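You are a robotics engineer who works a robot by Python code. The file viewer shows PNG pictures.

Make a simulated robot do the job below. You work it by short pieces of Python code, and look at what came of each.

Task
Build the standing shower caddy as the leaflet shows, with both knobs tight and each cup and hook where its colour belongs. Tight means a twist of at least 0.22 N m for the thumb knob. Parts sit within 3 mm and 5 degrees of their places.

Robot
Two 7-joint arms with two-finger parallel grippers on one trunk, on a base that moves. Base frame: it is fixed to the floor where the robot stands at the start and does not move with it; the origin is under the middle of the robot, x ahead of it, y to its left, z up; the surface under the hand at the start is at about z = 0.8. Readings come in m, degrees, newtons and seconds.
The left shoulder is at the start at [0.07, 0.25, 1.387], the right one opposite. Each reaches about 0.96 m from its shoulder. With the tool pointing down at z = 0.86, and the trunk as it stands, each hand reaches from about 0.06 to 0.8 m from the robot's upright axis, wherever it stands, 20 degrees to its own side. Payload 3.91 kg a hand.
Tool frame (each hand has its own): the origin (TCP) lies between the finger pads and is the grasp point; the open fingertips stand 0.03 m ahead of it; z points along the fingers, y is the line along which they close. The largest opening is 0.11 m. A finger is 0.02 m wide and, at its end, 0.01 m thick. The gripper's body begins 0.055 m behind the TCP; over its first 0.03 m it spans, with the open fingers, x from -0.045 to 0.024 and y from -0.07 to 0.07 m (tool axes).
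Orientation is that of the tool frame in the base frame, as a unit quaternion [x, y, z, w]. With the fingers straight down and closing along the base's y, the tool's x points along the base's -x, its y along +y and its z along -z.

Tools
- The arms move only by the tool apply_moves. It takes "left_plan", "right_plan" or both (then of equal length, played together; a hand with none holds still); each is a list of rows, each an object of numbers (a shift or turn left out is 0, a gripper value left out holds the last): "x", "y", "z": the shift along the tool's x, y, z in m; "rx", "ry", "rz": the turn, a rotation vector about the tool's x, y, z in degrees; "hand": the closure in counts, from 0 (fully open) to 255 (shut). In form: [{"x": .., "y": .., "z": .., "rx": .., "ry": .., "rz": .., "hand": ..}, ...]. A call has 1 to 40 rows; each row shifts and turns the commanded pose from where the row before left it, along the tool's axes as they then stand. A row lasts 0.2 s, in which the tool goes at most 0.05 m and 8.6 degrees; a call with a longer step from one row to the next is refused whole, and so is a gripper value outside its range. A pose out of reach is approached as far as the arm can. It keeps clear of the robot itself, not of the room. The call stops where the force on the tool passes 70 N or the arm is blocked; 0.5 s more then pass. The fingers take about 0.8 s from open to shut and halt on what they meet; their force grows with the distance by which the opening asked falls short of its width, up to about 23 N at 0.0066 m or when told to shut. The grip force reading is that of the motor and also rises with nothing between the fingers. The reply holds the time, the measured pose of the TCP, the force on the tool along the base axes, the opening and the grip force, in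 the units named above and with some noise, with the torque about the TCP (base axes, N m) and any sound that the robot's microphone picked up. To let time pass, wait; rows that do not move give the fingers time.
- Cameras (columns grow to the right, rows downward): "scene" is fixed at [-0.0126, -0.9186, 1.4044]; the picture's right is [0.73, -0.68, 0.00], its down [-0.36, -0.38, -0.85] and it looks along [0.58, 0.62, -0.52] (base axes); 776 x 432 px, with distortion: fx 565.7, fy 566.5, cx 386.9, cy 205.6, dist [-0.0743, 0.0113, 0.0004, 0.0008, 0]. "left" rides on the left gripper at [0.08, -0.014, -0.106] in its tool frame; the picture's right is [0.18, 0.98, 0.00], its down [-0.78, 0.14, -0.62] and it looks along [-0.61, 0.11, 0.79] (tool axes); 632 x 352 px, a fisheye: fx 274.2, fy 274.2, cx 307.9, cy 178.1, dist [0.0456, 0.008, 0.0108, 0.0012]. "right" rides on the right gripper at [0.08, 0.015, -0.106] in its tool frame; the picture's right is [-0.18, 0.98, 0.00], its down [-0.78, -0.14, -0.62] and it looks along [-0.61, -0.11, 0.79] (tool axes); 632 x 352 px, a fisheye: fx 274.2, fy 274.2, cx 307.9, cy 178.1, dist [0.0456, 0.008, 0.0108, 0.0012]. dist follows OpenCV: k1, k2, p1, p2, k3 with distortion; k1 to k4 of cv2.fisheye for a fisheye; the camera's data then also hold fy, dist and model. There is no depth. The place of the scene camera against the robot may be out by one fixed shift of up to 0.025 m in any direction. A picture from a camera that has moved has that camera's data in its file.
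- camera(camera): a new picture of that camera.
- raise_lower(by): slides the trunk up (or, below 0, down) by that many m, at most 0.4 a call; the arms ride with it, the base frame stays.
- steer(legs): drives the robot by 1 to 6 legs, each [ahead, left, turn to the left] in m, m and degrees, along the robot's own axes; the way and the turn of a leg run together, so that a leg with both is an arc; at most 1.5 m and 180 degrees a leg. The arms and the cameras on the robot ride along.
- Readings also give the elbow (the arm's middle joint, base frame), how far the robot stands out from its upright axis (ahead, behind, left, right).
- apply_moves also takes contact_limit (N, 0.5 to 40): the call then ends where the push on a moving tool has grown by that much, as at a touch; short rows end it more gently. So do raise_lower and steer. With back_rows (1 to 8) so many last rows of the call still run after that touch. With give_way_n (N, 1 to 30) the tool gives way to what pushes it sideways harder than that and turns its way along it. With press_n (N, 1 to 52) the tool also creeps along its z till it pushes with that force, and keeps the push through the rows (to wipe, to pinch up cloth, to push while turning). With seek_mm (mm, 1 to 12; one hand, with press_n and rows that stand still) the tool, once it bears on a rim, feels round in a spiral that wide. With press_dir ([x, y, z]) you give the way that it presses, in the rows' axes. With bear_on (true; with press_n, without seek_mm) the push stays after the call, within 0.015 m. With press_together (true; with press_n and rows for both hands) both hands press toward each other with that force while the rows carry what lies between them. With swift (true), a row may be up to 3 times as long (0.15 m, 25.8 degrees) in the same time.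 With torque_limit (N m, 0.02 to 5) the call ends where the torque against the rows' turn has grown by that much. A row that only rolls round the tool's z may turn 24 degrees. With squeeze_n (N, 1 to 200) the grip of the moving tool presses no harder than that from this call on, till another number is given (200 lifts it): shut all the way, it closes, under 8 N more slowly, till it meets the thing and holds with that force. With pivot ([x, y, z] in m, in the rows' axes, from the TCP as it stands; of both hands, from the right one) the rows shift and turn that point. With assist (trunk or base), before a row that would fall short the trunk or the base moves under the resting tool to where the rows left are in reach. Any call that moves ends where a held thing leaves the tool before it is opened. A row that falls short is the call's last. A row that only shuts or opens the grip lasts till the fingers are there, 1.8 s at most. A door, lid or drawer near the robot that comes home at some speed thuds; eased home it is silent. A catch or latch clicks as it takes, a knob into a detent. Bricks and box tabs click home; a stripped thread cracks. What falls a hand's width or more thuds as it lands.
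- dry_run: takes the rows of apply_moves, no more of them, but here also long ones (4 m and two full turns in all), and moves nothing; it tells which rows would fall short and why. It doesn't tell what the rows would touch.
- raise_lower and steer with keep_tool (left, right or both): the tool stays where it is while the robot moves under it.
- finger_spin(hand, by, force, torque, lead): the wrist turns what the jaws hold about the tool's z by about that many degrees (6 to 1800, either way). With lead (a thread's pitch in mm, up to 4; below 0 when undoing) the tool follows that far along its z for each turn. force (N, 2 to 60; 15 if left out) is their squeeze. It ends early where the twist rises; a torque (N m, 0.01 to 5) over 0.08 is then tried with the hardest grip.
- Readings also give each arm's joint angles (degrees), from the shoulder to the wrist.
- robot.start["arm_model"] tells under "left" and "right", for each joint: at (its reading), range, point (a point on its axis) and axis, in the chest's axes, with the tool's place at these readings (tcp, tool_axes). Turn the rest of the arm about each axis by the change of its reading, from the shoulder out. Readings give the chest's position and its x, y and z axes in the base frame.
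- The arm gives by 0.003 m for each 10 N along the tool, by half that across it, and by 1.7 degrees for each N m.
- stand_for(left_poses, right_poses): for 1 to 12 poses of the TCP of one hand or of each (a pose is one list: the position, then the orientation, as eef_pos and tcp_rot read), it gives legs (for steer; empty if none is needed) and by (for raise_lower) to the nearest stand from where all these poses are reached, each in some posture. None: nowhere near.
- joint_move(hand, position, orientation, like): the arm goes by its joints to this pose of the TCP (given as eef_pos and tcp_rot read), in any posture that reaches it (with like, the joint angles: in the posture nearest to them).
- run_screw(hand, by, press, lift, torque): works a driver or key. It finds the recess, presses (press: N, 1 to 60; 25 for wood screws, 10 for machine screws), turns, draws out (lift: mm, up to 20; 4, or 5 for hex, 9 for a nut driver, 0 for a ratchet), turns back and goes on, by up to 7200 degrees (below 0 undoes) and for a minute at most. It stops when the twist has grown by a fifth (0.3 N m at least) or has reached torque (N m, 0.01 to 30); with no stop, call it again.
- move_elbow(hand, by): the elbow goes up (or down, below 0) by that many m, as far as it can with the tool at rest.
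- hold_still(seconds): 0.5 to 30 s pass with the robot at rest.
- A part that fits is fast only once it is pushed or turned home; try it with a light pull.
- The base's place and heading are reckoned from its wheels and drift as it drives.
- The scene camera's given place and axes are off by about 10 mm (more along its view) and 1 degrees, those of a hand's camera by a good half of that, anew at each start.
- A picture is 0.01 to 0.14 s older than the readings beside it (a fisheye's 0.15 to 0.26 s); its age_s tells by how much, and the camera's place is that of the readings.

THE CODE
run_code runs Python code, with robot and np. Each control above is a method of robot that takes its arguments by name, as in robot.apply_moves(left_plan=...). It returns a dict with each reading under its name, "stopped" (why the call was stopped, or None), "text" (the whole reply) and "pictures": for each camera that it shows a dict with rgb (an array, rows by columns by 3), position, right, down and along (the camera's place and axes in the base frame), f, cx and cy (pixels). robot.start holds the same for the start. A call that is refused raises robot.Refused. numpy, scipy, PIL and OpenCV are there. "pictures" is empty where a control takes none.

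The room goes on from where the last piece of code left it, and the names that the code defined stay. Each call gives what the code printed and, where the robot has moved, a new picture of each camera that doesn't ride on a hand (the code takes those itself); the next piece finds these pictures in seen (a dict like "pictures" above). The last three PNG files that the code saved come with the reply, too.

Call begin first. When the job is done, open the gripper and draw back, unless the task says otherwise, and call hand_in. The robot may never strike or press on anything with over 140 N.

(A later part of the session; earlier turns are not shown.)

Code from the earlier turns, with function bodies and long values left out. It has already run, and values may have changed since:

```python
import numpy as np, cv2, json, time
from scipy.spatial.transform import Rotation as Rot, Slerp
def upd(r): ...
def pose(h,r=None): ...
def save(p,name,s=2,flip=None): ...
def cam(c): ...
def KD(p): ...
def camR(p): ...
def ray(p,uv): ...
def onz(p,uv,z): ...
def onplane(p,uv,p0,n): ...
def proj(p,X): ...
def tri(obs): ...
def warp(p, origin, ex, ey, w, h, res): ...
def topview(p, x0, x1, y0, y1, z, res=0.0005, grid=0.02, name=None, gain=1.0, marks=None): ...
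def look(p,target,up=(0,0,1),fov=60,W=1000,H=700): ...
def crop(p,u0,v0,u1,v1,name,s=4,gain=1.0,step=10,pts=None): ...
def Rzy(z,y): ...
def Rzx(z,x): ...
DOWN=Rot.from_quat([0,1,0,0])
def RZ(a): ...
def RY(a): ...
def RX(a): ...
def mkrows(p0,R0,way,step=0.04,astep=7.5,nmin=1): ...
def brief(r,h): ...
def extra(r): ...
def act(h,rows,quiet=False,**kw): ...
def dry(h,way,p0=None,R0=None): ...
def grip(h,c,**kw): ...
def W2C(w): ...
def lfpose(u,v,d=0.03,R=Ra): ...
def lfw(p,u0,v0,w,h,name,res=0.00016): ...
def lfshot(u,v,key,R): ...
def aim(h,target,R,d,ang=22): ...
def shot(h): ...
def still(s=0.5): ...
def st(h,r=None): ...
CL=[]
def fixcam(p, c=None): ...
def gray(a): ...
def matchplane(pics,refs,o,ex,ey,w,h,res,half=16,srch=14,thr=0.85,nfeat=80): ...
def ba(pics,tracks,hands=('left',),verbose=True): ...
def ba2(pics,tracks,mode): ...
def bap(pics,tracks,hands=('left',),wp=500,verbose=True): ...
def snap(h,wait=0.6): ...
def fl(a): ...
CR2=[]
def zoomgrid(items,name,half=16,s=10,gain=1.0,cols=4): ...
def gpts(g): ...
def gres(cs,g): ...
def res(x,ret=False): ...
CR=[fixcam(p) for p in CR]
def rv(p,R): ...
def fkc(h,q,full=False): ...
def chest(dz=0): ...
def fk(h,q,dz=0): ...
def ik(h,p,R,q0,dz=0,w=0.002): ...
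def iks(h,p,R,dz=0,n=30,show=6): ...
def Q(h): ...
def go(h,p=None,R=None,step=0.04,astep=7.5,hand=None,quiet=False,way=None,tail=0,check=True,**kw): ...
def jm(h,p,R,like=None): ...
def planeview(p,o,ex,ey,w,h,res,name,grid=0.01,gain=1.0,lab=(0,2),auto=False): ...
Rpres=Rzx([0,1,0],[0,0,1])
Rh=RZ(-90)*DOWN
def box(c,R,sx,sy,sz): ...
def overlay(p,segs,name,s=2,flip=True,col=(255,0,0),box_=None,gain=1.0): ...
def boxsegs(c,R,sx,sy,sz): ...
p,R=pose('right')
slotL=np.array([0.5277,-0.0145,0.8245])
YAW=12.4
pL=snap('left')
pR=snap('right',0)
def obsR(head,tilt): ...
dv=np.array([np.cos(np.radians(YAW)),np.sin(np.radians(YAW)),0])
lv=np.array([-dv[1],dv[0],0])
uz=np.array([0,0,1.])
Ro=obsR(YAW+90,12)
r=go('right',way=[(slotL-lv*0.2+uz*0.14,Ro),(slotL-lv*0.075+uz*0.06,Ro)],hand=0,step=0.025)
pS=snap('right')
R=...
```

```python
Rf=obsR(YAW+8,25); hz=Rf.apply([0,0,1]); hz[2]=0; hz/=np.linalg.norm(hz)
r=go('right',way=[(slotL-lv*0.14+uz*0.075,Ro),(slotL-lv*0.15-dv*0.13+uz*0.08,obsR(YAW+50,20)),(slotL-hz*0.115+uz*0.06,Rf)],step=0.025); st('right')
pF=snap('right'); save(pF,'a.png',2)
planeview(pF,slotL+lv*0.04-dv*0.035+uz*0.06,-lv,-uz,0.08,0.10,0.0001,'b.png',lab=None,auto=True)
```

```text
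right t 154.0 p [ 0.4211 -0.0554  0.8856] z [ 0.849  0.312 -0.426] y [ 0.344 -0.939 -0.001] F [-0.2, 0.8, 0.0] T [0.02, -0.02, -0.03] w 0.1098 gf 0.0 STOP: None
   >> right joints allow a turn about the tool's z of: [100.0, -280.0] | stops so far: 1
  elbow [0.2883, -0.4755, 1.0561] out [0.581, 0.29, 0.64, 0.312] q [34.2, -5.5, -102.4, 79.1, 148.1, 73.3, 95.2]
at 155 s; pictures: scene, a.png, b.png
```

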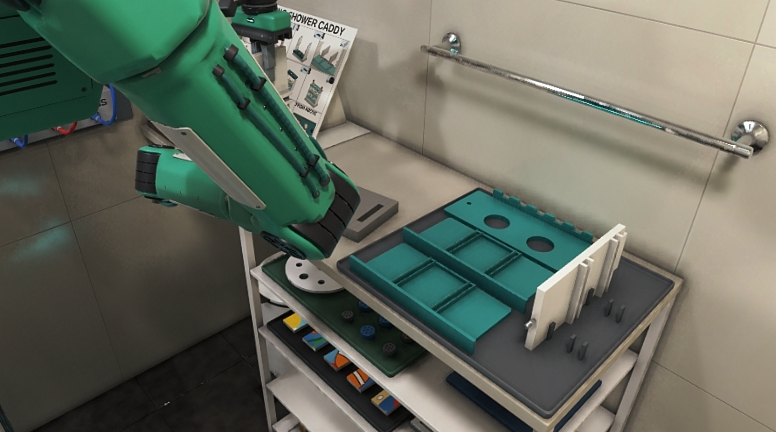

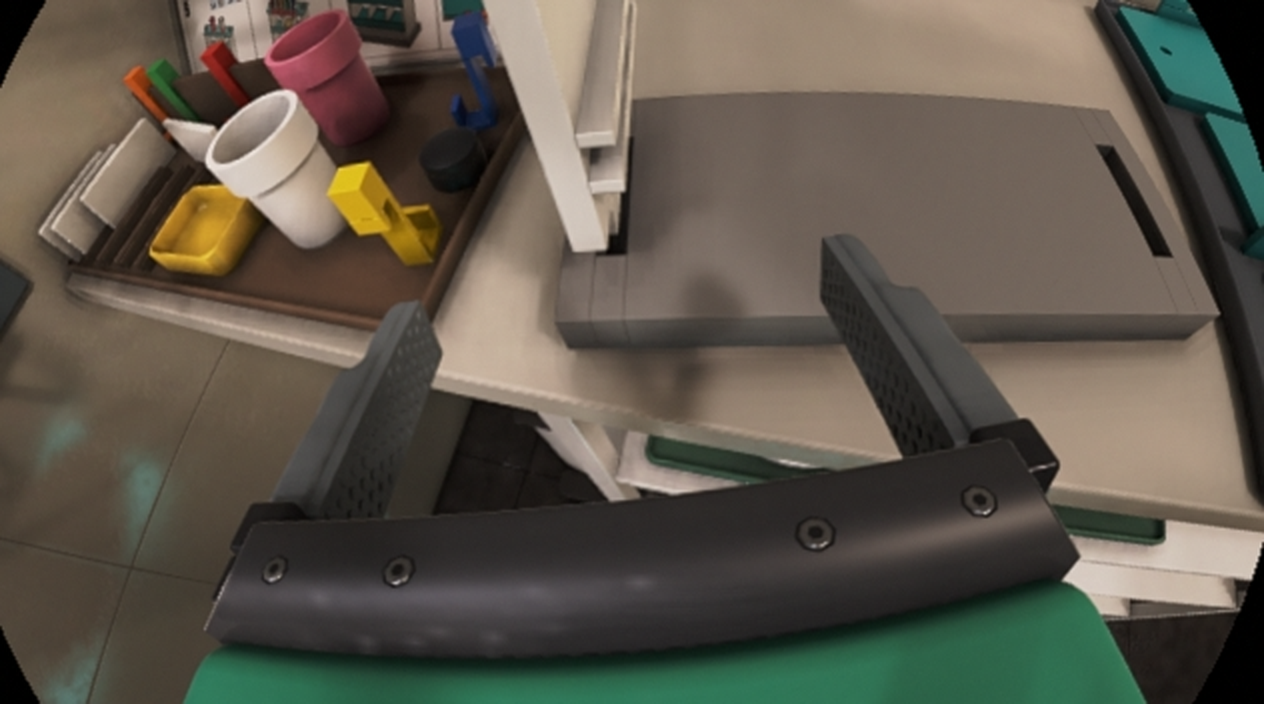

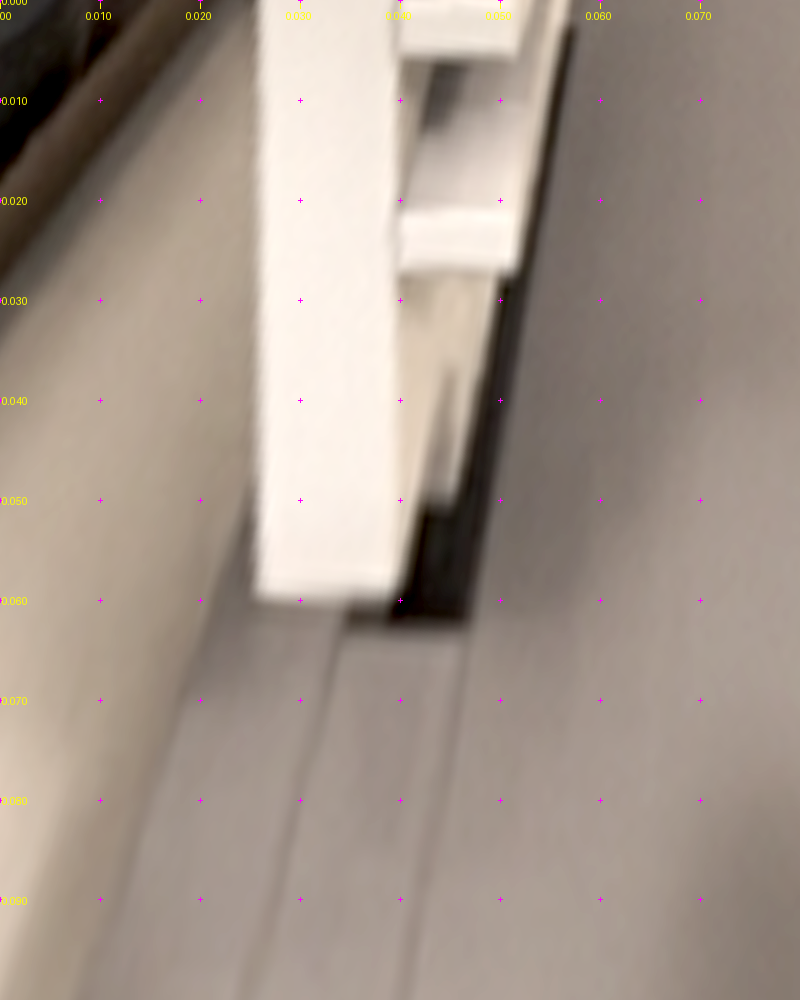

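```python
def rel(h,d=(0,0,0),rv=(0,0,0),n=None,tail=2,quiet=False,step=0.01,pivot_w=None,**kw):
    # relative move given in base axes (rv: degrees), optional pivot point in base frame
    p,R=pose(h); d=np.array(d,float); dR=Rot.from_rotvec(np.radians(rv))
    p1=p+d
    if pivot_w is not None: p1=np.array(pivot_w)+dR.apply(p-np.array(pivot_w))+d
    rows=mkrows(p,R,[(p1,dR*R)],step,4,n or 1)+[{} for _ in range(tail)]
    return act(h,rows,quiet,**kw)
r=rel('left',-lv*0.0014-dv*0.0005-uz*0.009,n=3)
pF=snap('right'); 
planeview(pF,slotL+lv*0.04-dv*0.035+uz*0.06,-lv,-uz,0.08,0.10,0.0001,'b.png',lab=None,auto=True)
```

```text
left t 155.7 p [ 0.5271 -0.0145  1.0478] z [-0.     0.002 -1.   ] y [-0.221  0.975  0.002] F [0.2, -0.2, -1.0] T [-0.01, -0.02, -0.02] w 0.0117 gf 22.5 STOP: None
   >> left joints allow a turn about the tool's z of: [240.0, -100.0] | stops so far: 1
at 156 s; pictures: scene, b.png
```

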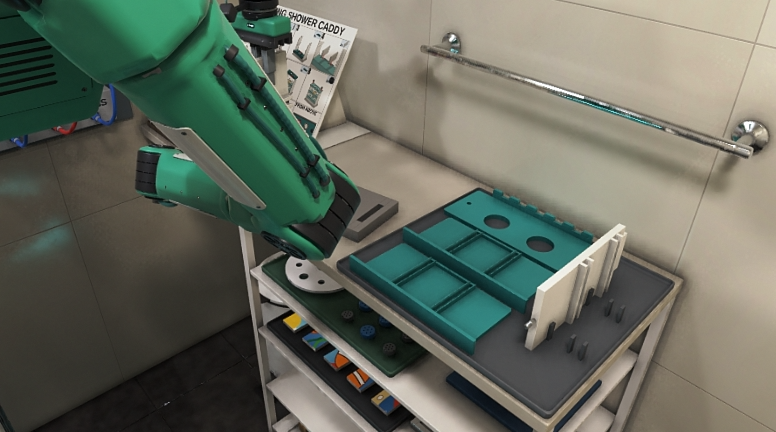

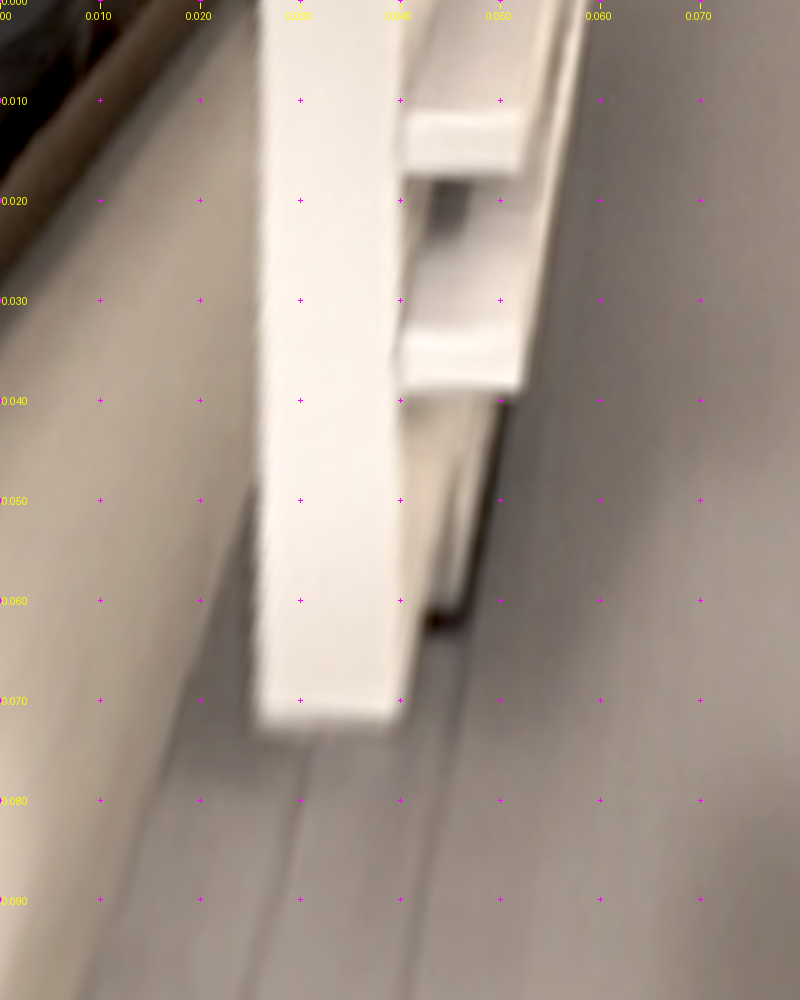

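```python
# precise tool pose from the camera data
NOM={}
for h,L in [('left',CL),('right',[p['raw'] for p in CR2+CR])]:
    Ms=Rot.from_matrix([p['tR'].as_matrix().T@camR(p) for p in L]).mean()
    ts=np.mean([p['tR'].inv().apply(np.array(p['position'])-p['tp']) for p in L],0); NOM[h]=(Ms,ts); print(h,ts)
def ppose(h,p=None):
    p=cam(h) if p is None else p.get('raw',p)
    R=Rot.from_matrix(camR(p))*NOM[h][0].inv(); return np.array(p['position'])-R.apply(NOM[h][1]),R
def tip(h,off):
    p,R=ppose(h); return p+R.apply(off)
def loc(X,o): d=np.array(X)-o; return np.array([d@dv,d@lv,d[2]])*1000
t0=tip('left',[0,0,0.224]); print(loc(t0,slotL))
r=rel('left',-lv*0.001+dv*0.0004,n=2,quiet=True)
t1=tip('left',[0,0,0.224]); print(loc(t1,slotL))
pF=snap('right',0); 
planeview(pF,slotL+lv*0.04-dv*0.035+uz*0.06,-lv,-uz,0.08,0.10,0.0001,'b.png',lab=None,auto=True)
```

```text
left [ 0.0802 -0.0147 -0.1058]
right [ 0.0805  0.0147 -0.1062]
[-0.4784  1.0352 -1.6567]
[ 0.4993  0.4373 -1.3774]
at 157 s; pictures: scene, b.png
```

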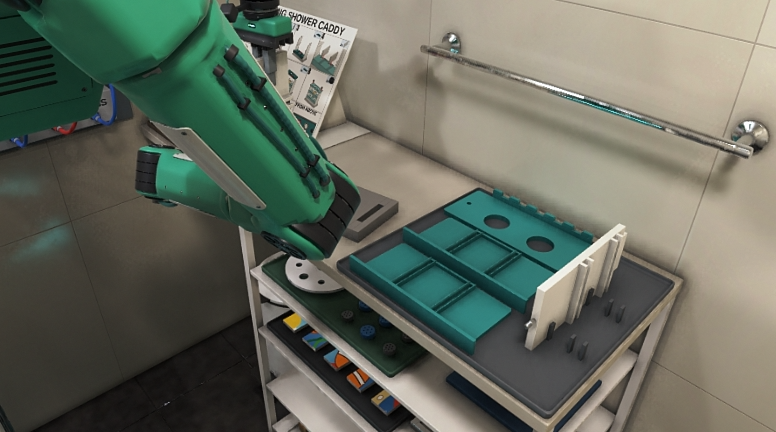

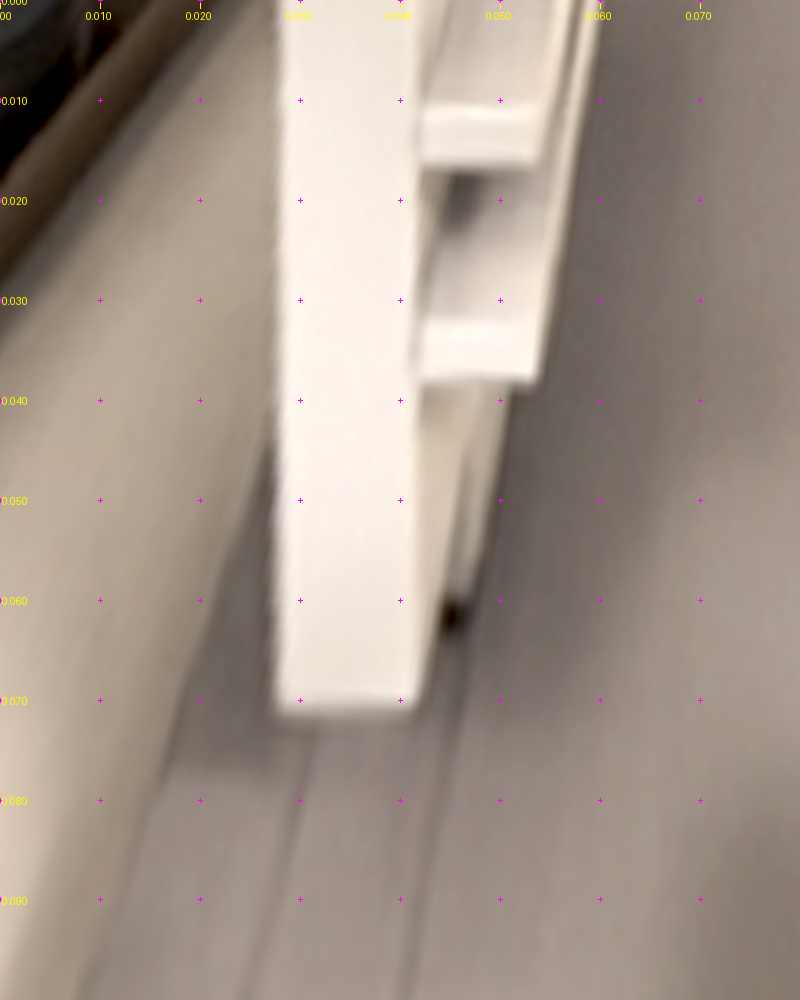

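```python
r=still(0.6); brief(r,'left')
r=rel('left',lv*0.0003-uz*0.010,n=8,tail=0,contact_limit=3)
r=still(0.6); brief(r,'left')
print(loc(tip('left',[0,0,0.224]),slotL))
pF=snap('right',0); 
planeview(pF,slotL+lv*0.04-dv*0.035+uz*0.06,-lv,-uz,0.08,0.10,0.0001,'b.png',lab=None,auto=True)
```

```text
left t 157.8 p [ 0.5288 -0.0149  1.0477] z [-0.     0.002 -1.   ] y [-0.221  0.975  0.002] F [-0.6, 0.9, 0.1] T [0.01, -0.03, 0.03] w 0.0117 gf 22.7 STOP: None
left t 159.8 p [ 0.5271 -0.0133  1.0362] z [-0.     0.004 -1.   ] y [-0.221  0.975  0.004] F [0.5, -0.1, -0.4] T [-0.11, -0.01, -0.02] w 0.0117 gf 22.9 STOP: None
   >> left joints allow a turn about the tool's z of: [240.0, -100.0] | stops so far: 1
left t 160.4 p [ 0.5276 -0.0131  1.0361] z [-0.     0.004 -1.   ] y [-0.221  0.975  0.004] F [-0.3, 0.3, -0.3] T [-0.12, 0.01, 0.02] w 0.0117 gf 22.9 STOP: None
[  0.5612   0.9519 -12.0219]
at 160 s; pictures: scene, b.png
```

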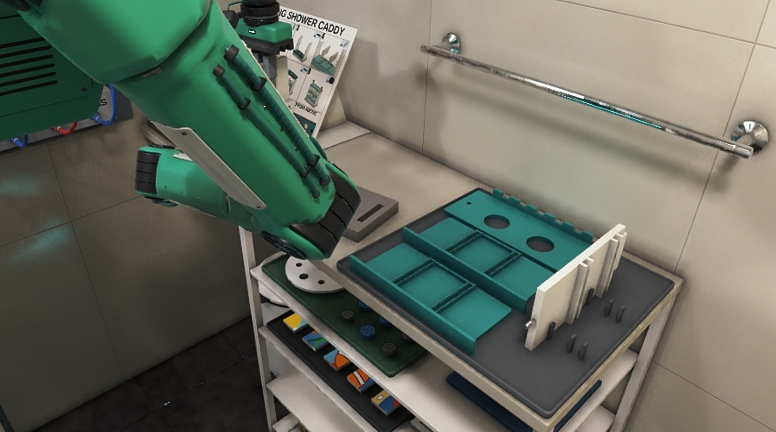

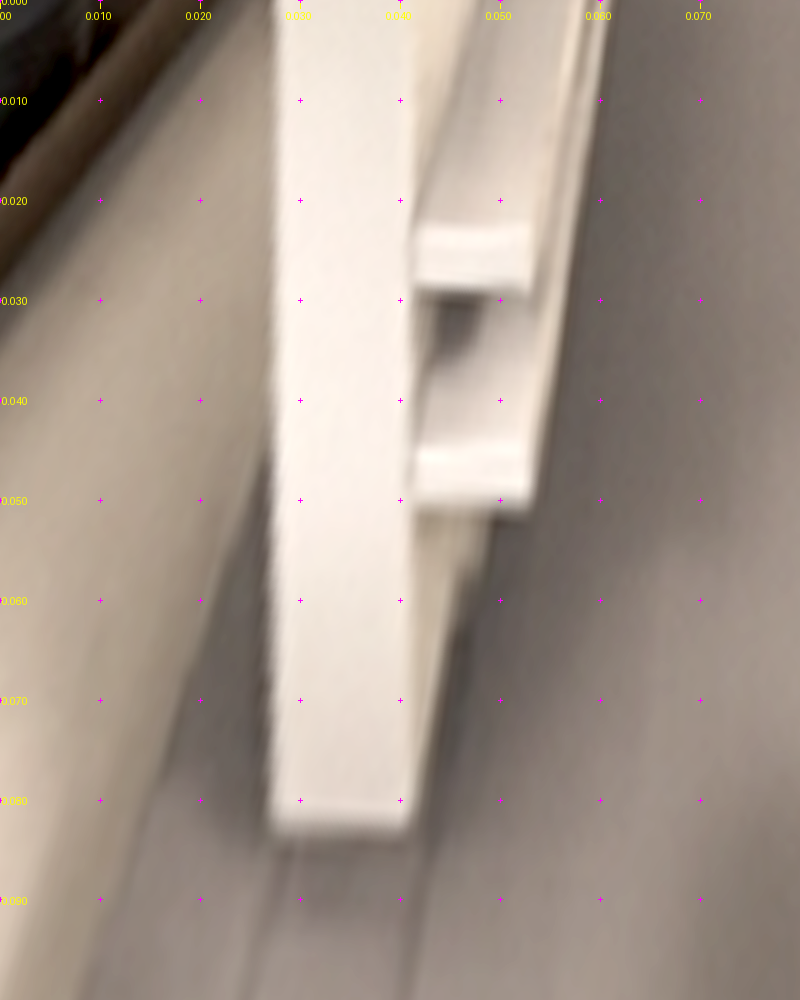

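```python
r=rel('left',-lv*0.0005-uz*0.014,n=10,tail=0,contact_limit=8)
r=still(0.6); brief(r,'left')
print(loc(tip('left',[0,0,0.224]),slotL))
pF=snap('right',0); save(pF,'a.png',2)
planeview(pF,slotL+lv*0.04-dv*0.055+uz*0.06,-lv,-uz,0.08,0.10,0.0001,'b.png',lab=None,auto=True)
```

```text
left t 163.0 p [ 0.5284 -0.0151  1.0289] z [-0.003  0.006 -1.   ] y [-0.221  0.975  0.006] F [-0.1, -0.4, 0.5] T [0.01, 0.02, 0.0] w 0.0117 gf 22.9 STOP: stopped in row 10 (left hand): the force on the tool changed by as much as was asked; the commanded pose now lies on the row's line, as far along as the tool got
   >> left joints allow a turn about the tool's z of: [240.0, -110.0] | stops so far: 1 | stopped in row 10 (left hand): the force on the tool changed by as much as was asked; the commanded pose now lies on the row's line, as far along as the tool got
left t 163.6 p [ 0.5283 -0.0151  1.0289] z [-0.003  0.006 -1.   ] y [-0.221  0.975  0.006] F [-2.1, -0.8, 0.7] T [0.01, 0.02, 0.0] w 0.0117 gf 23.4 STOP: None
[  0.903    1.3214 -19.9465]
at 164 s; pictures: scene, a.png, b.png
```

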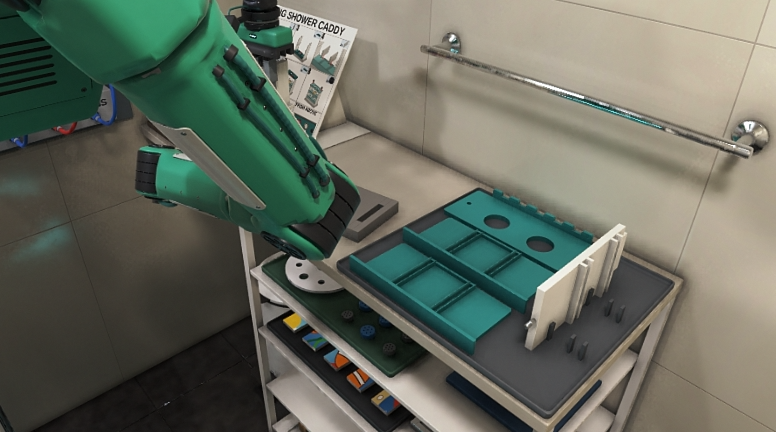

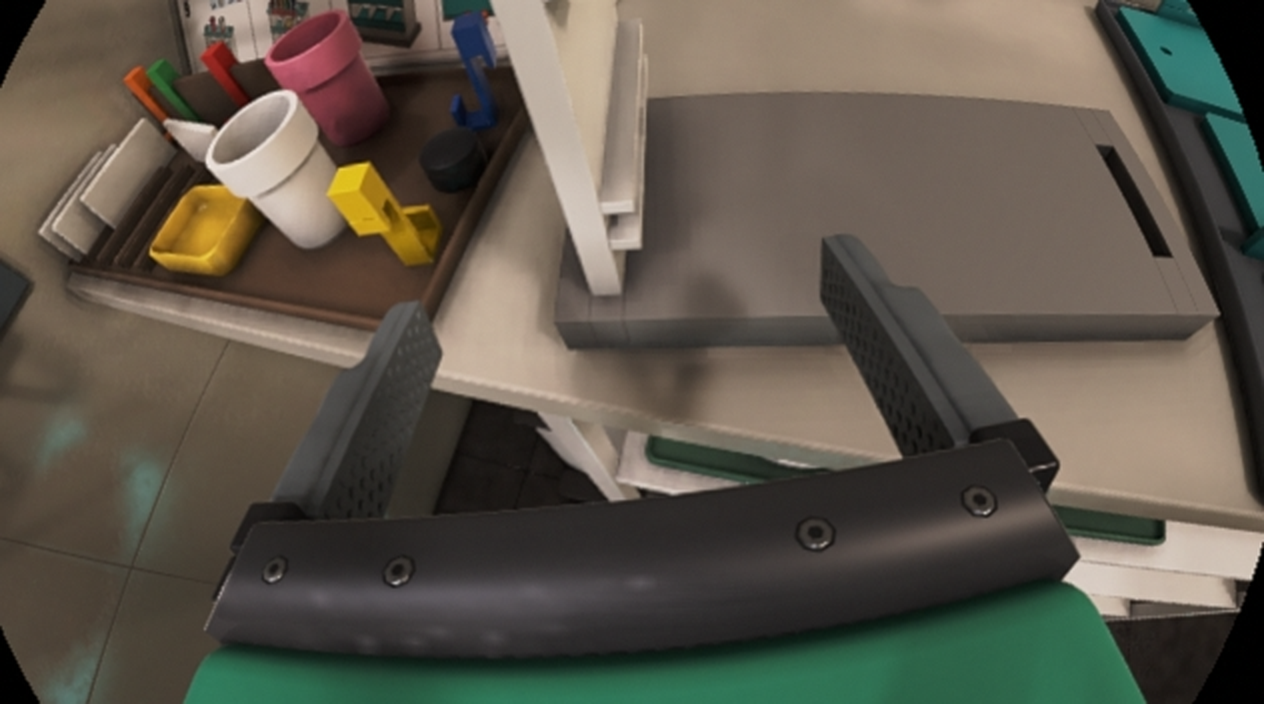

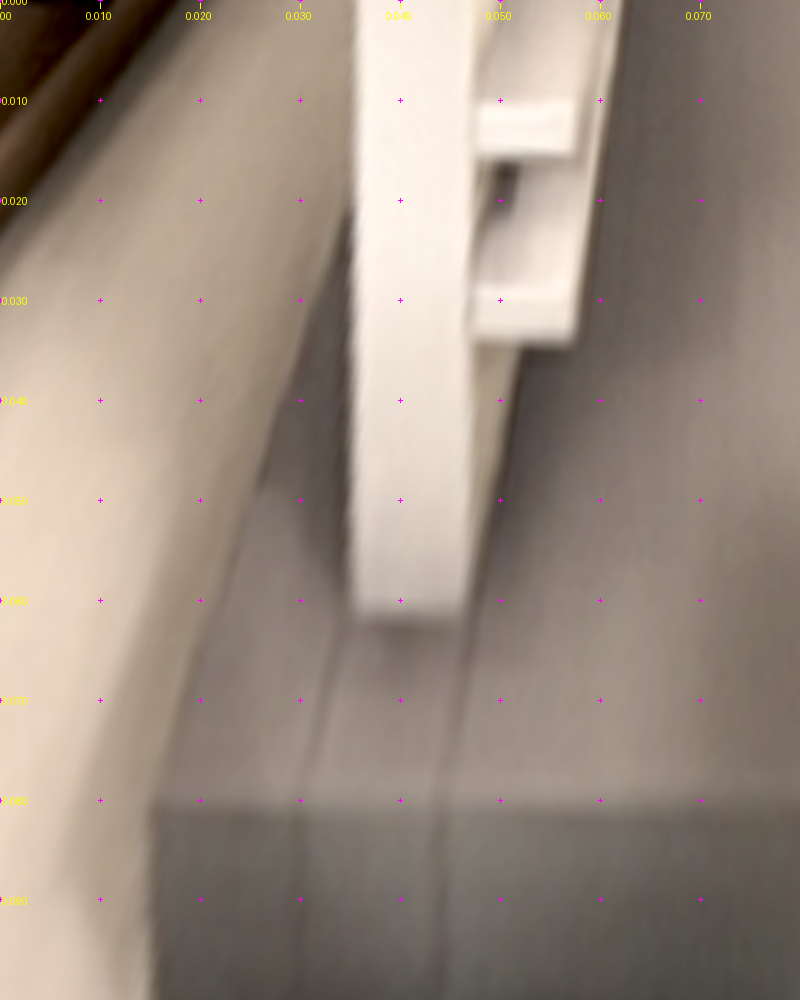

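```python
r=rel('left',-uz*0.008,n=8,tail=0,contact_limit=20)
r=still(0.6); brief(r,'left'); extra(r)
print(loc(tip('left',[0,0,0.224]),slotL))
pF=snap('right',0)
planeview(pF,slotL+lv*0.04-dv*0.055+uz*0.06,-lv,-uz,0.08,0.10,0.0001,'b.png',lab=None,auto=True)
```

```text
left t 165.4 p [ 0.5286 -0.0155  1.0285] z [ 0.001  0.006 -1.   ] y [-0.221  0.975  0.006] F [-3.5, 0.9, 19.3] T [0.1, 0.21, 0.01] w 0.0117 gf 23.0 STOP: None
   >> left joints allow a turn about the tool's z of: [240.0, -110.0] | stops so far: 1
left t 166.0 p [ 0.5286 -0.0155  1.0285] z [ 0.001  0.006 -1.   ] y [-0.221  0.975  0.006] F [-2.9, 0.8, 19.4] T [0.11, 0.2, -0.04] w 0.0117 gf 22.6 STOP: None
   >> stops so far: 1
[ -0.3067  -0.035  -21.2199]
at 166 s; pictures: scene, b.png
```

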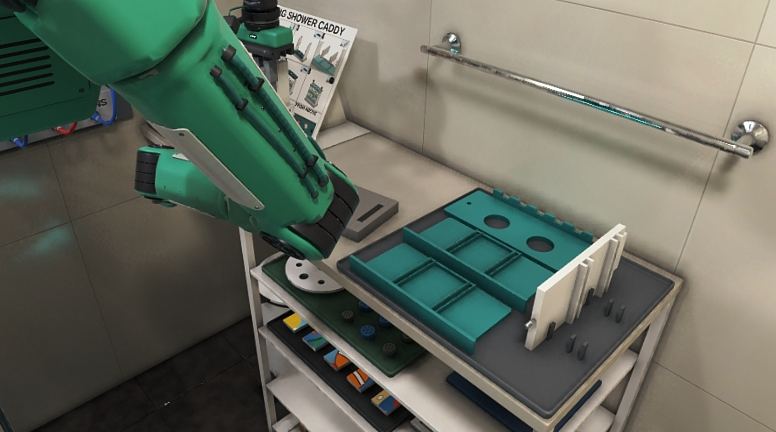

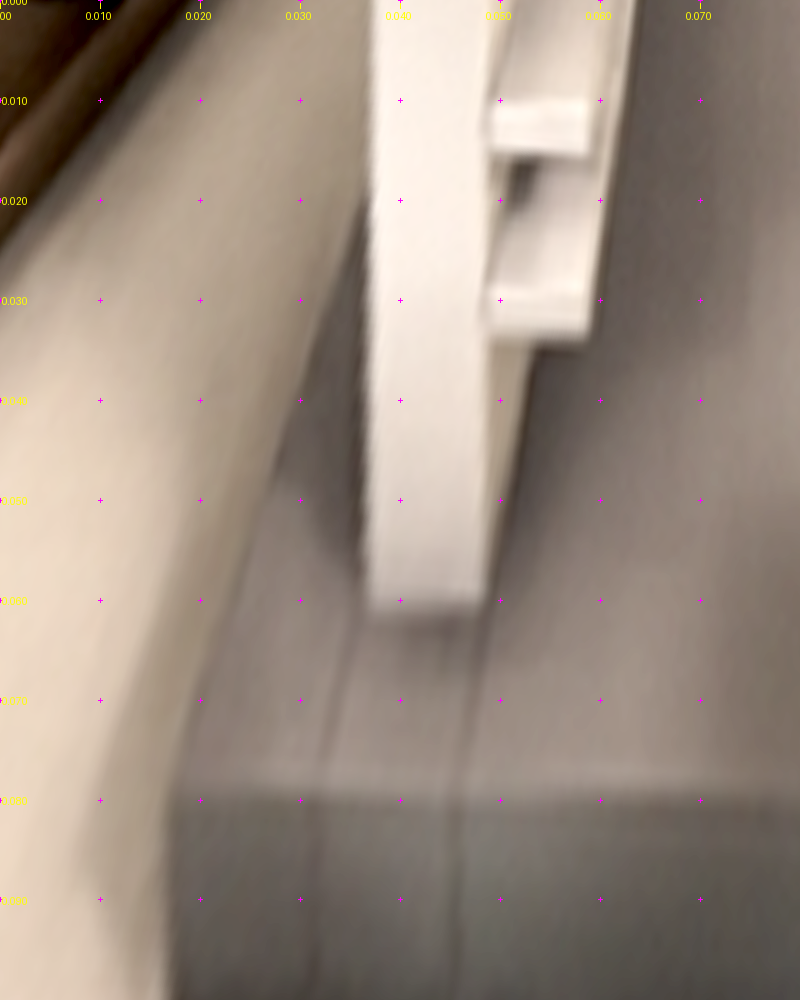

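```python
r=rel('left',uz*0.0065,n=3)
r=grip('left',W2C(0.04))
r=rel('left',uz*0.11,step=0.025)
pL=snap('left'); save(pL,'a.png',2,flip=True)
r=go('right',way=[(slotL-lv*0.15-dv*0.13+uz*0.08,obsR(YAW+50,20)),(slotL-lv*0.10+uz*0.06,Ro)],step=0.025)
pS=snap('right'); save(pS,'b.png',2)
planeview(pS,slotL-lv*0.0063-dv*0.07+uz*0.09,dv,-uz,0.14,0.11,0.0001,'c.png',lab=None,auto=True)
```

```text
left t 167.1 p [ 0.5288 -0.0151  1.0285] z [-0.001  0.006 -1.   ] y [-0.219  0.976  0.006] F [-1.9, -1.2, 5.0] T [0.02, 0.06, 0.0] w 0.0117 gf 23.6 STOP: None
   >> left joints allow a turn about the tool's z of: [240.0, -110.0] | stops so far: 1
left t 168.6 p [ 0.5275 -0.015   1.0281] z [-0.002  0.004 -1.   ] y [-0.219  0.976  0.004] F [0.4, -0.1, 0.3] T [0.02, 0.01, -0.04] w 0.04 gf 0.1 STOP: None
   >> left joints allow a turn about the tool's z of: [240.0, -110.0] | stops so far: 1
left t 170.8 p [ 0.5273 -0.0142  1.1346] z [-0.004  0.004 -1.   ] y [-0.219  0.976  0.004] F [0.3, 0.5, 0.4] T [0.01, 0.0, 0.0] w 0.04 gf 0.0 STOP: None
   >> left joints allow a turn about the tool's z of: [240.0, -100.0] | stops so far: 1
right t 174.4 p [ 0.5501 -0.1122  0.886 ] z [-0.21   0.955 -0.207] y [ 0.977  0.215 -0.001] F [0.3, -1.6, 0.0] T [0.01, 0.01, 0.01] w 0.1098 gf 0.1 STOP: None
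   >> right joints allow a turn about the tool's z of: [110.0, -240.0] | stops so far: 1
at 175 s; pictures: scene, a.png, b.png, c.png
```

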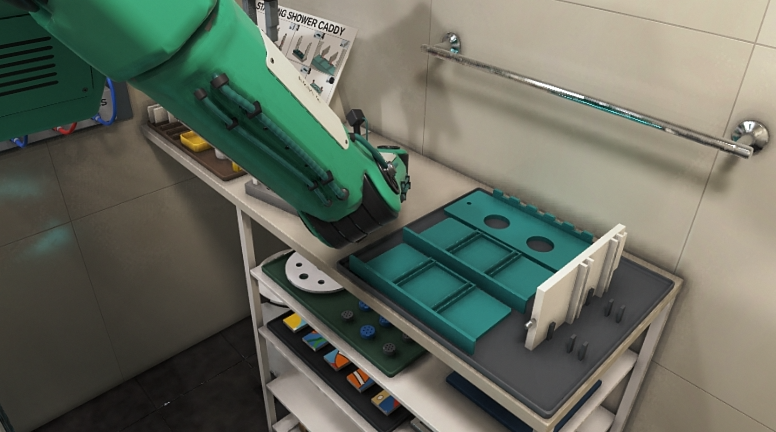

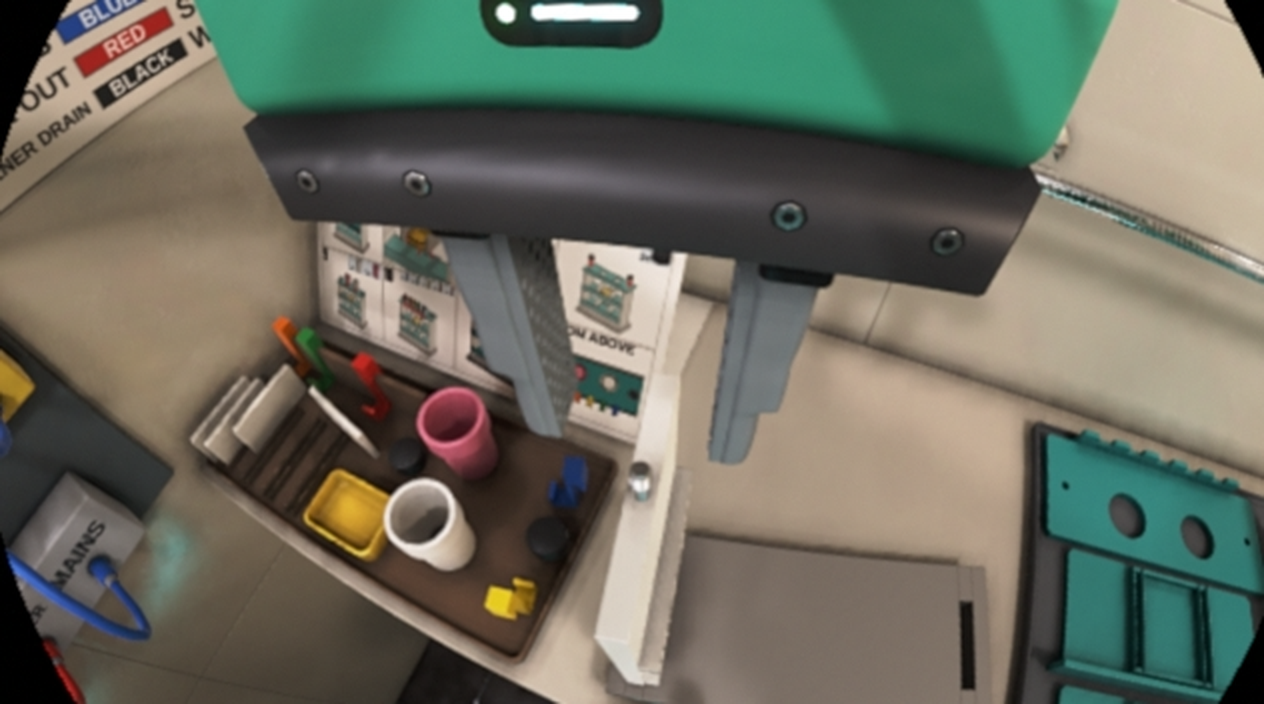

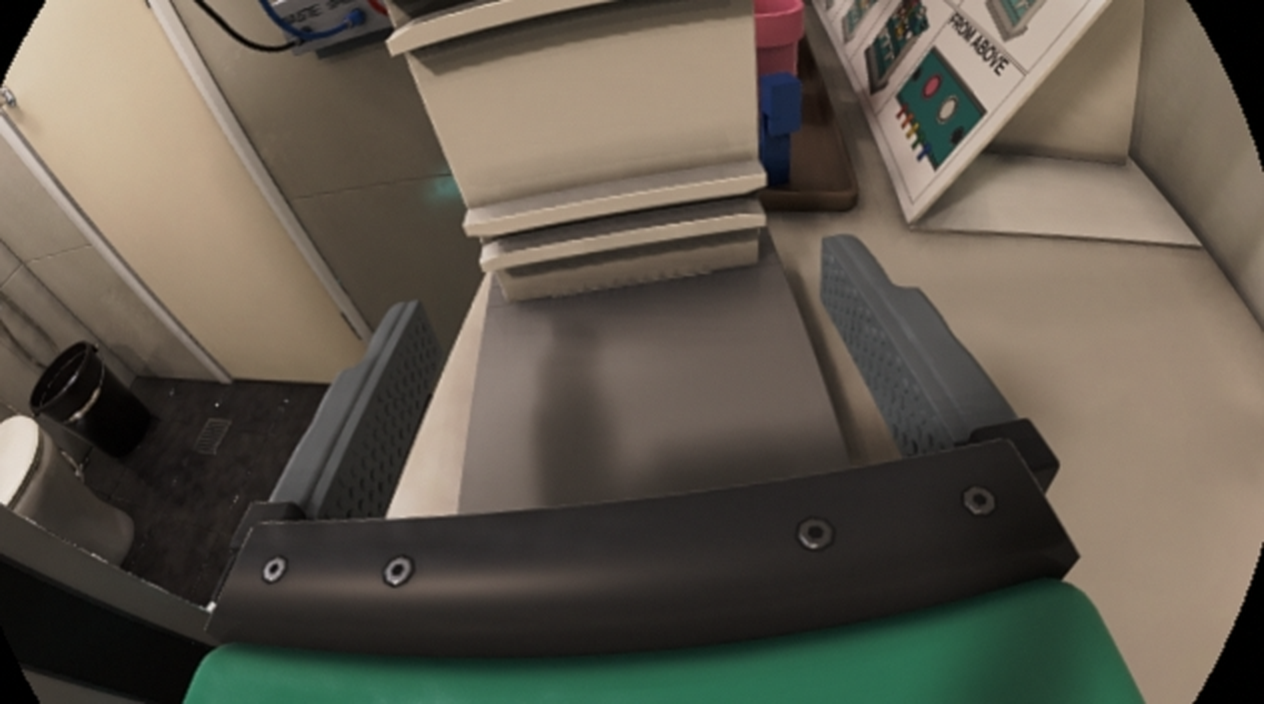

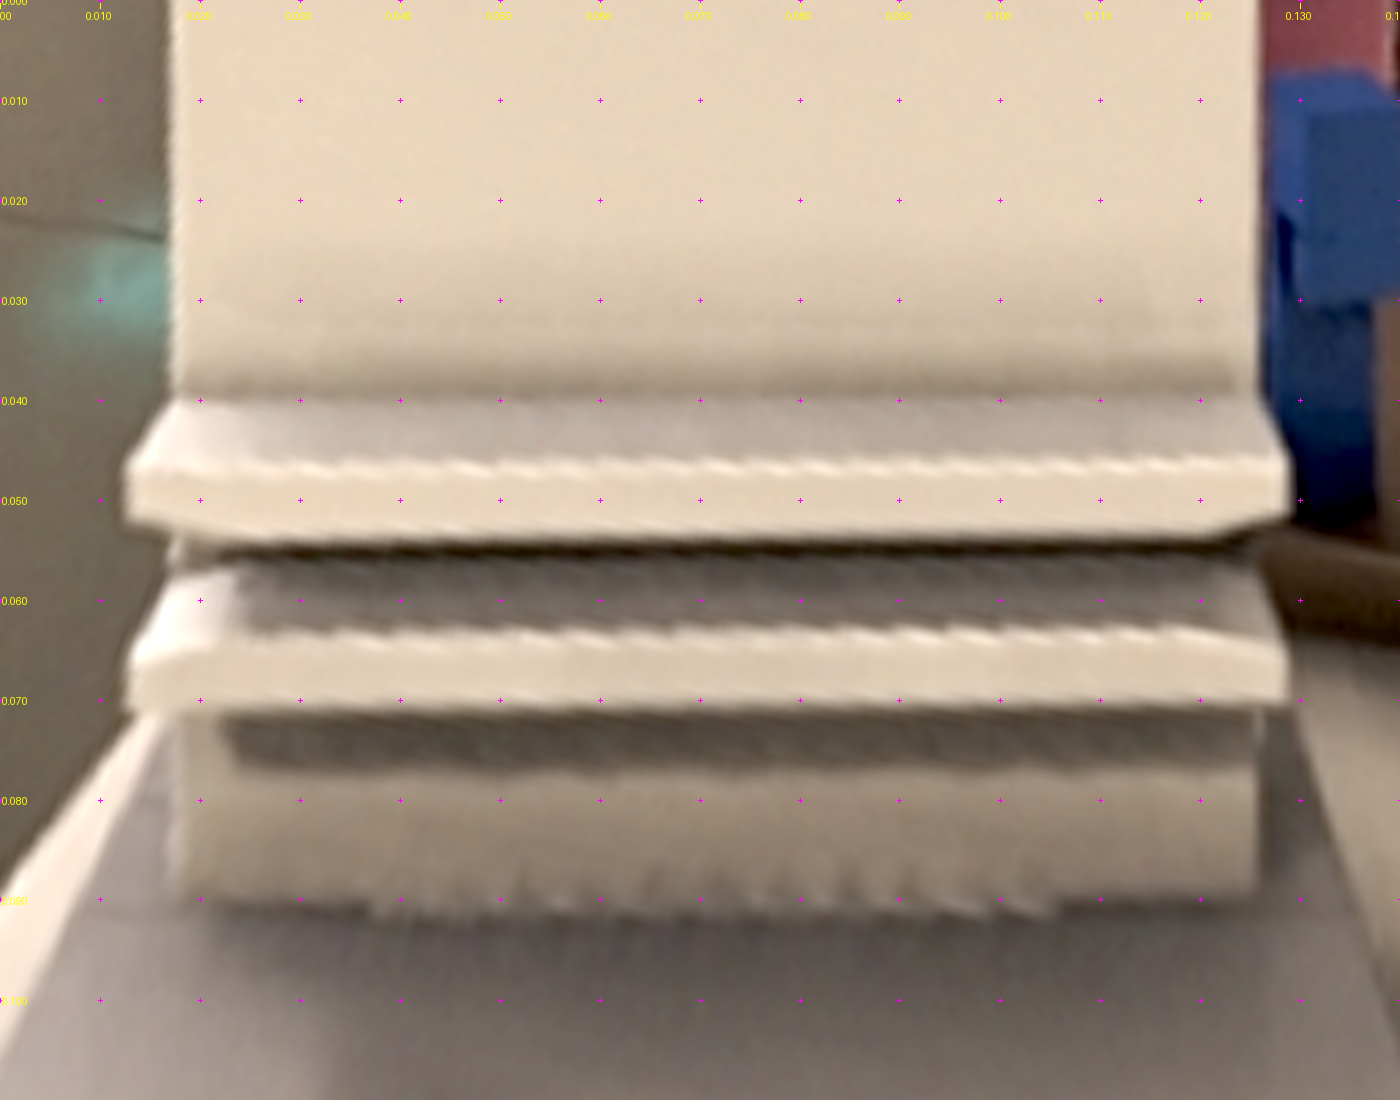

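```python
r=go('right',way=[([0.55,-0.22,0.97],Ro),([0.52,-0.39,1.06],Rpres)],step=0.03); st('right')
r=go('right',way=[([0.53,-0.45,1.08],RZ(-85)*DOWN),([0.58,-0.62,1.08],DOWN)],astep=7); st('right')
Rg=RZ(0.7)*DOWN
r=go('right',[0.66,-0.650,0.99],Rg,hand=W2C(0.035)); st('right')
p=snap('right')
planeview(p,[0.52,-0.60,0.9145],[1,0,0],[0,-1,0],0.28,0.10,0.0002,'b.png',lab=(0,1))
```

```text
right t 178.5 p [ 0.5202 -0.3895  1.0584] z [-0.004  1.    -0.   ] y [1.    0.004 0.004] F [-0.3, 0.0, -0.7] T [0.02, -0.03, 0.0] w 0.1098 gf 0.1 STOP: None
   >> right joints allow a turn about the tool's z of: [100.0, -270.0] | stops so far: 1
  elbow [0.2074, -0.7786, 1.1017] out [0.59, 0.29, 0.644, 0.583] q [23.4, 39.8, -43.9, 93.8, 137.4, -55.5, 84.4]
right t 184.4 p [ 0.5789 -0.62    1.0786] z [-0.006  0.    -1.   ] y [0. 1. 0.] F [-0.1, 0.3, 0.2] T [0.03, 0.05, 0.01] w 0.1098 gf 0.0 STOP: None
   >> right joints allow a turn about the tool's z of: [130.0, -210.0] | stops so far: 1
  elbow [0.2927, -0.8564, 1.3226] out [0.635, 0.29, 0.643, 0.649] q [72.7, 56.7, -84.4, 99.9, 79.1, -82.8, 43.3]
right t 186.2 p [ 0.6583 -0.6498  0.9895] z [ 0.004  0.002 -1.   ] y [-0.008  1.     0.002] F [0.2, -0.3, -0.3] T [0.0, 0.01, -0.01] w 0.0349 gf 0.0 STOP: None
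   >> right joints allow a turn about the tool's z of: [140.0, -200.0] | stops so far: 1
  elbow [0.3322, -0.814, 1.2781] out [0.713, 0.29, 0.643, 0.602] q [67.3, 46.9, -84.6, 76.2, 77.4, -75.1, 29.6]
at 187 s; pictures: scene, b.png
```

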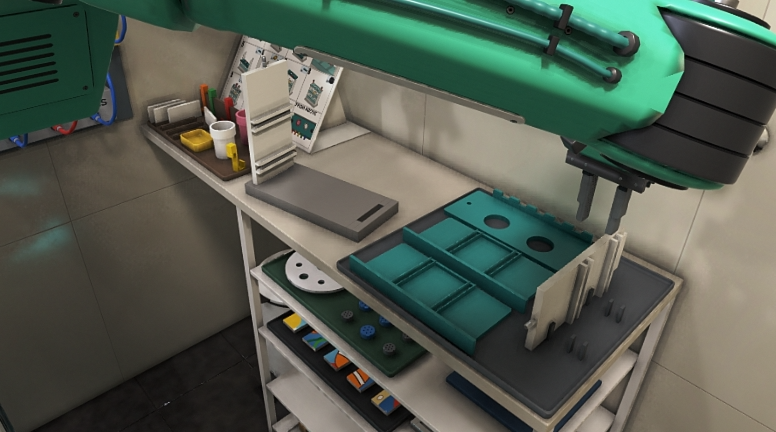

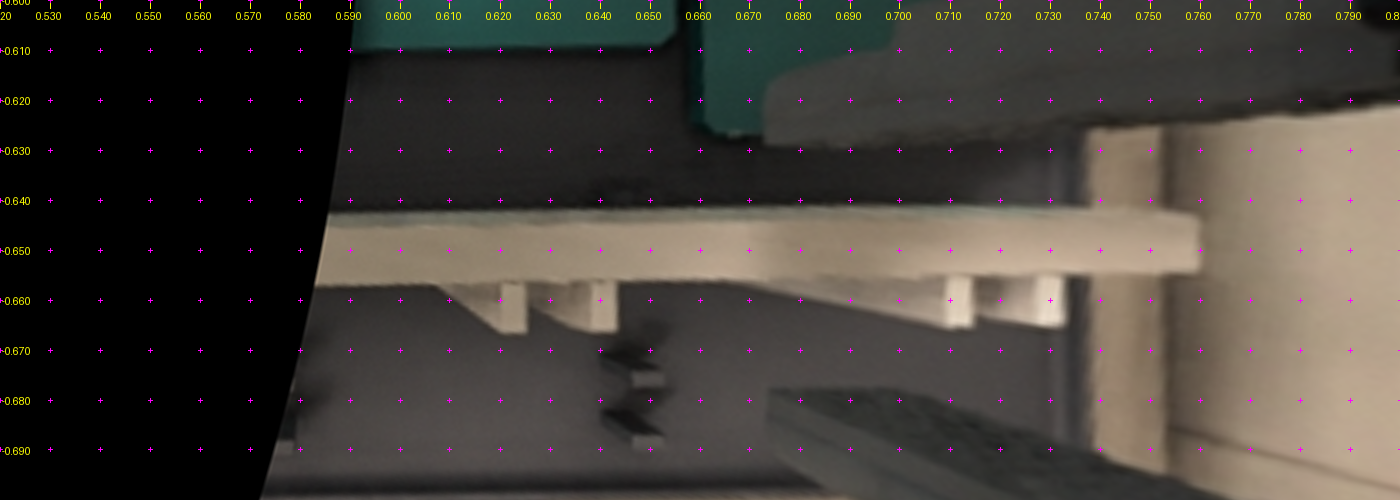

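```python
r=go('right',[0.6585,-0.6498,0.891],Rg,step=0.02,contact_limit=6)
assert not r['stopped']
r=grip('right',255); assert 0.009<r['right_width']<0.014
p,R=pose('right')
r=go('right',p+[0,0,0.045],R,step=0.01,tail=2)
r=go('right',way=[([0.655,-0.65,1.02],R),([0.55,-0.62,1.08],DOWN)],step=0.025)
r=go('right',[0.53,-0.45,1.08],RZ(-88)*DOWN,astep=6); st('right')
r=go('right',[0.52,-0.29,1.04],Rpres,astep=5); st('right')
pr_,Rr_=pose('right'); top=pr_+Rr_.apply([0.128,0,0.0305]); print(top)
Rh=RZ(90)*DOWN
way=[([0.52,-0.05,1.27],RZ(20)*DOWN),([top[0],top[1],top[2]+0.075],RZ(20)*DOWN),([top[0],top[1],top[2]+0.07],Rh)]
dry('left',way); st('left')
```

```text
right t 191.2 p [ 0.6613 -0.6519  0.8923] z [-0.     0.002 -1.   ] y [-0.016  1.     0.002] F [0.4, -0.2, 1.1] T [0.0, -0.05, 0.01] w 0.0349 gf 0.0 STOP: None
   >> right joints allow a turn about the tool's z of: [150.0, -190.0] | stops so far: 1
right t 192.2 p [ 0.6615 -0.6515  0.8924] z [ 0.  0. -1.] y [-0.014  1.     0.   ] F [0.1, 0.1, -0.9] T [-0.02, -0.02, -0.07] w 0.0122 gf 22.8 STOP: None
   >> right joints allow a turn about the tool's z of: [150.0, -190.0] | stops so far: 1
right t 193.8 p [ 0.6604 -0.6503  0.9362] z [-0.     0.002 -1.   ] y [-0.016  1.     0.002] F [0.2, -0.2, -2.1] T [-0.02, 0.0, 0.01] w 0.0122 gf 23.2 STOP: None
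   >> right joints allow a turn about the tool's z of: [150.0, -200.0] | stops so far: 1
right t 196.1 p [ 0.5502 -0.6195  1.0798] z [ 0.006  0.002 -1.   ] y [0.002 1.    0.002] F [0.4, -0.2, -3.3] T [0.03, -0.01, -0.02] w 0.0122 gf 22.8 STOP: None
   >> right joints allow a turn about the tool's z of: [120.0, -220.0] | stops so far: 1
right t 199.6 p [ 0.5289 -0.449   1.0805] z [ 0.    -0.003 -1.   ] y [ 1.     0.031 -0.   ] F [0.3, -0.7, -2.2] T [0.0, 0.02, 0.0] w 0.0122 gf 22.5 STOP: None
   >> right joints allow a turn about the tool's z of: [20.0, -330.0] | stops so far: 1
  elbow [0.3623, -0.7808, 1.2735] out [0.587, 0.29, 0.644, 0.571] q [68.3, 41.1, -80.8, 109.6, 72.8, -90.4, 155.1]
right t 204.0 p [ 0.5202 -0.2911  1.0394] z [-0.005  1.    -0.001] y [ 1.     0.005 -0.001] F [-0.1, -0.5, -2.1] T [-0.09, 0.02, 0.0] w 0.0122 gf 23.5 STOP: None
   >> right joints allow a turn about the tool's z of: [100.0, -270.0] | stops so far: 1
  elbow [0.2278, -0.7111, 1.068] out [0.582, 0.29, 0.644, 0.514] q [24.3, 28.5, -47.0, 91.0, 127.7, -49.9, 88.2]
[ 0.5202 -0.2605  1.1674]
every row is in reach
  elbow [0.3068, 0.2826, 1.3245] out [0.582, 0.29, 0.644, 0.514] q [74.8, 55.3, -80.2, 113.3, 80.9, -91.1, 70.1]
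at 204 s; pictures: scene
```

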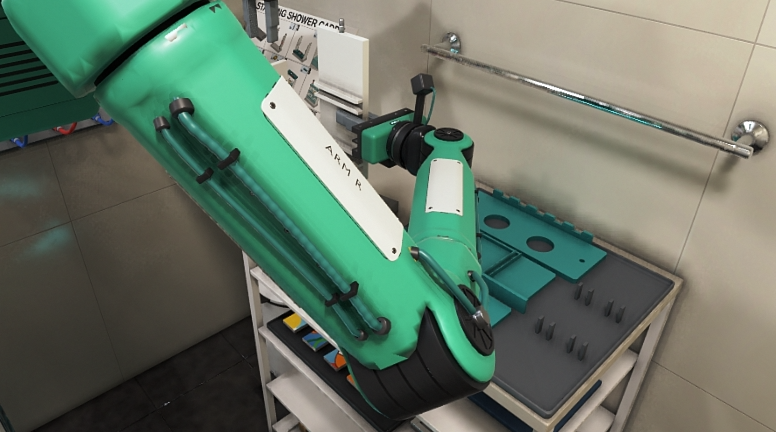

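```python
Rh=RZ(-90)*DOWN
r=go('left',way=[([0.525,-0.06,1.26],RZ(0)*DOWN),([0.52,-0.14,1.27],RZ(-45)*DOWN),([top[0],top[1],top[2]+0.07],Rh)],hand=W2C(0.05)); st('left')
pL=snap('left'); pr_,Rr_=pose('right'); top=pr_+Rr_.apply([0.131,0,0.0325]); print(top)
planeview(pL,[top[0]+0.05,top[1]+0.09,top[2]],[0,-1,0],[-1,0,0],0.18,0.10,0.00015,'b.png',lab=(1,0))
```

```text
left t 208.4 p [ 0.5201 -0.2617  1.238 ] z [-0.     0.003 -1.   ] y [1.    0.004 0.   ] F [0.5, 0.0, 0.3] T [0.0, -0.03, -0.01] w 0.0499 gf 0.1 STOP: None
   >> left joints allow a turn about the tool's z of: [160.0, -180.0] | stops so far: 1
  elbow [0.448, 0.0963, 1.3739] out [0.577, 0.29, 0.45, 0.516] q [87.4, 22.2, -80.9, 105.0, 89.5, -98.5, -7.1]
[ 0.5199 -0.2585  1.1696]
at 209 s; pictures: scene, b.png
```

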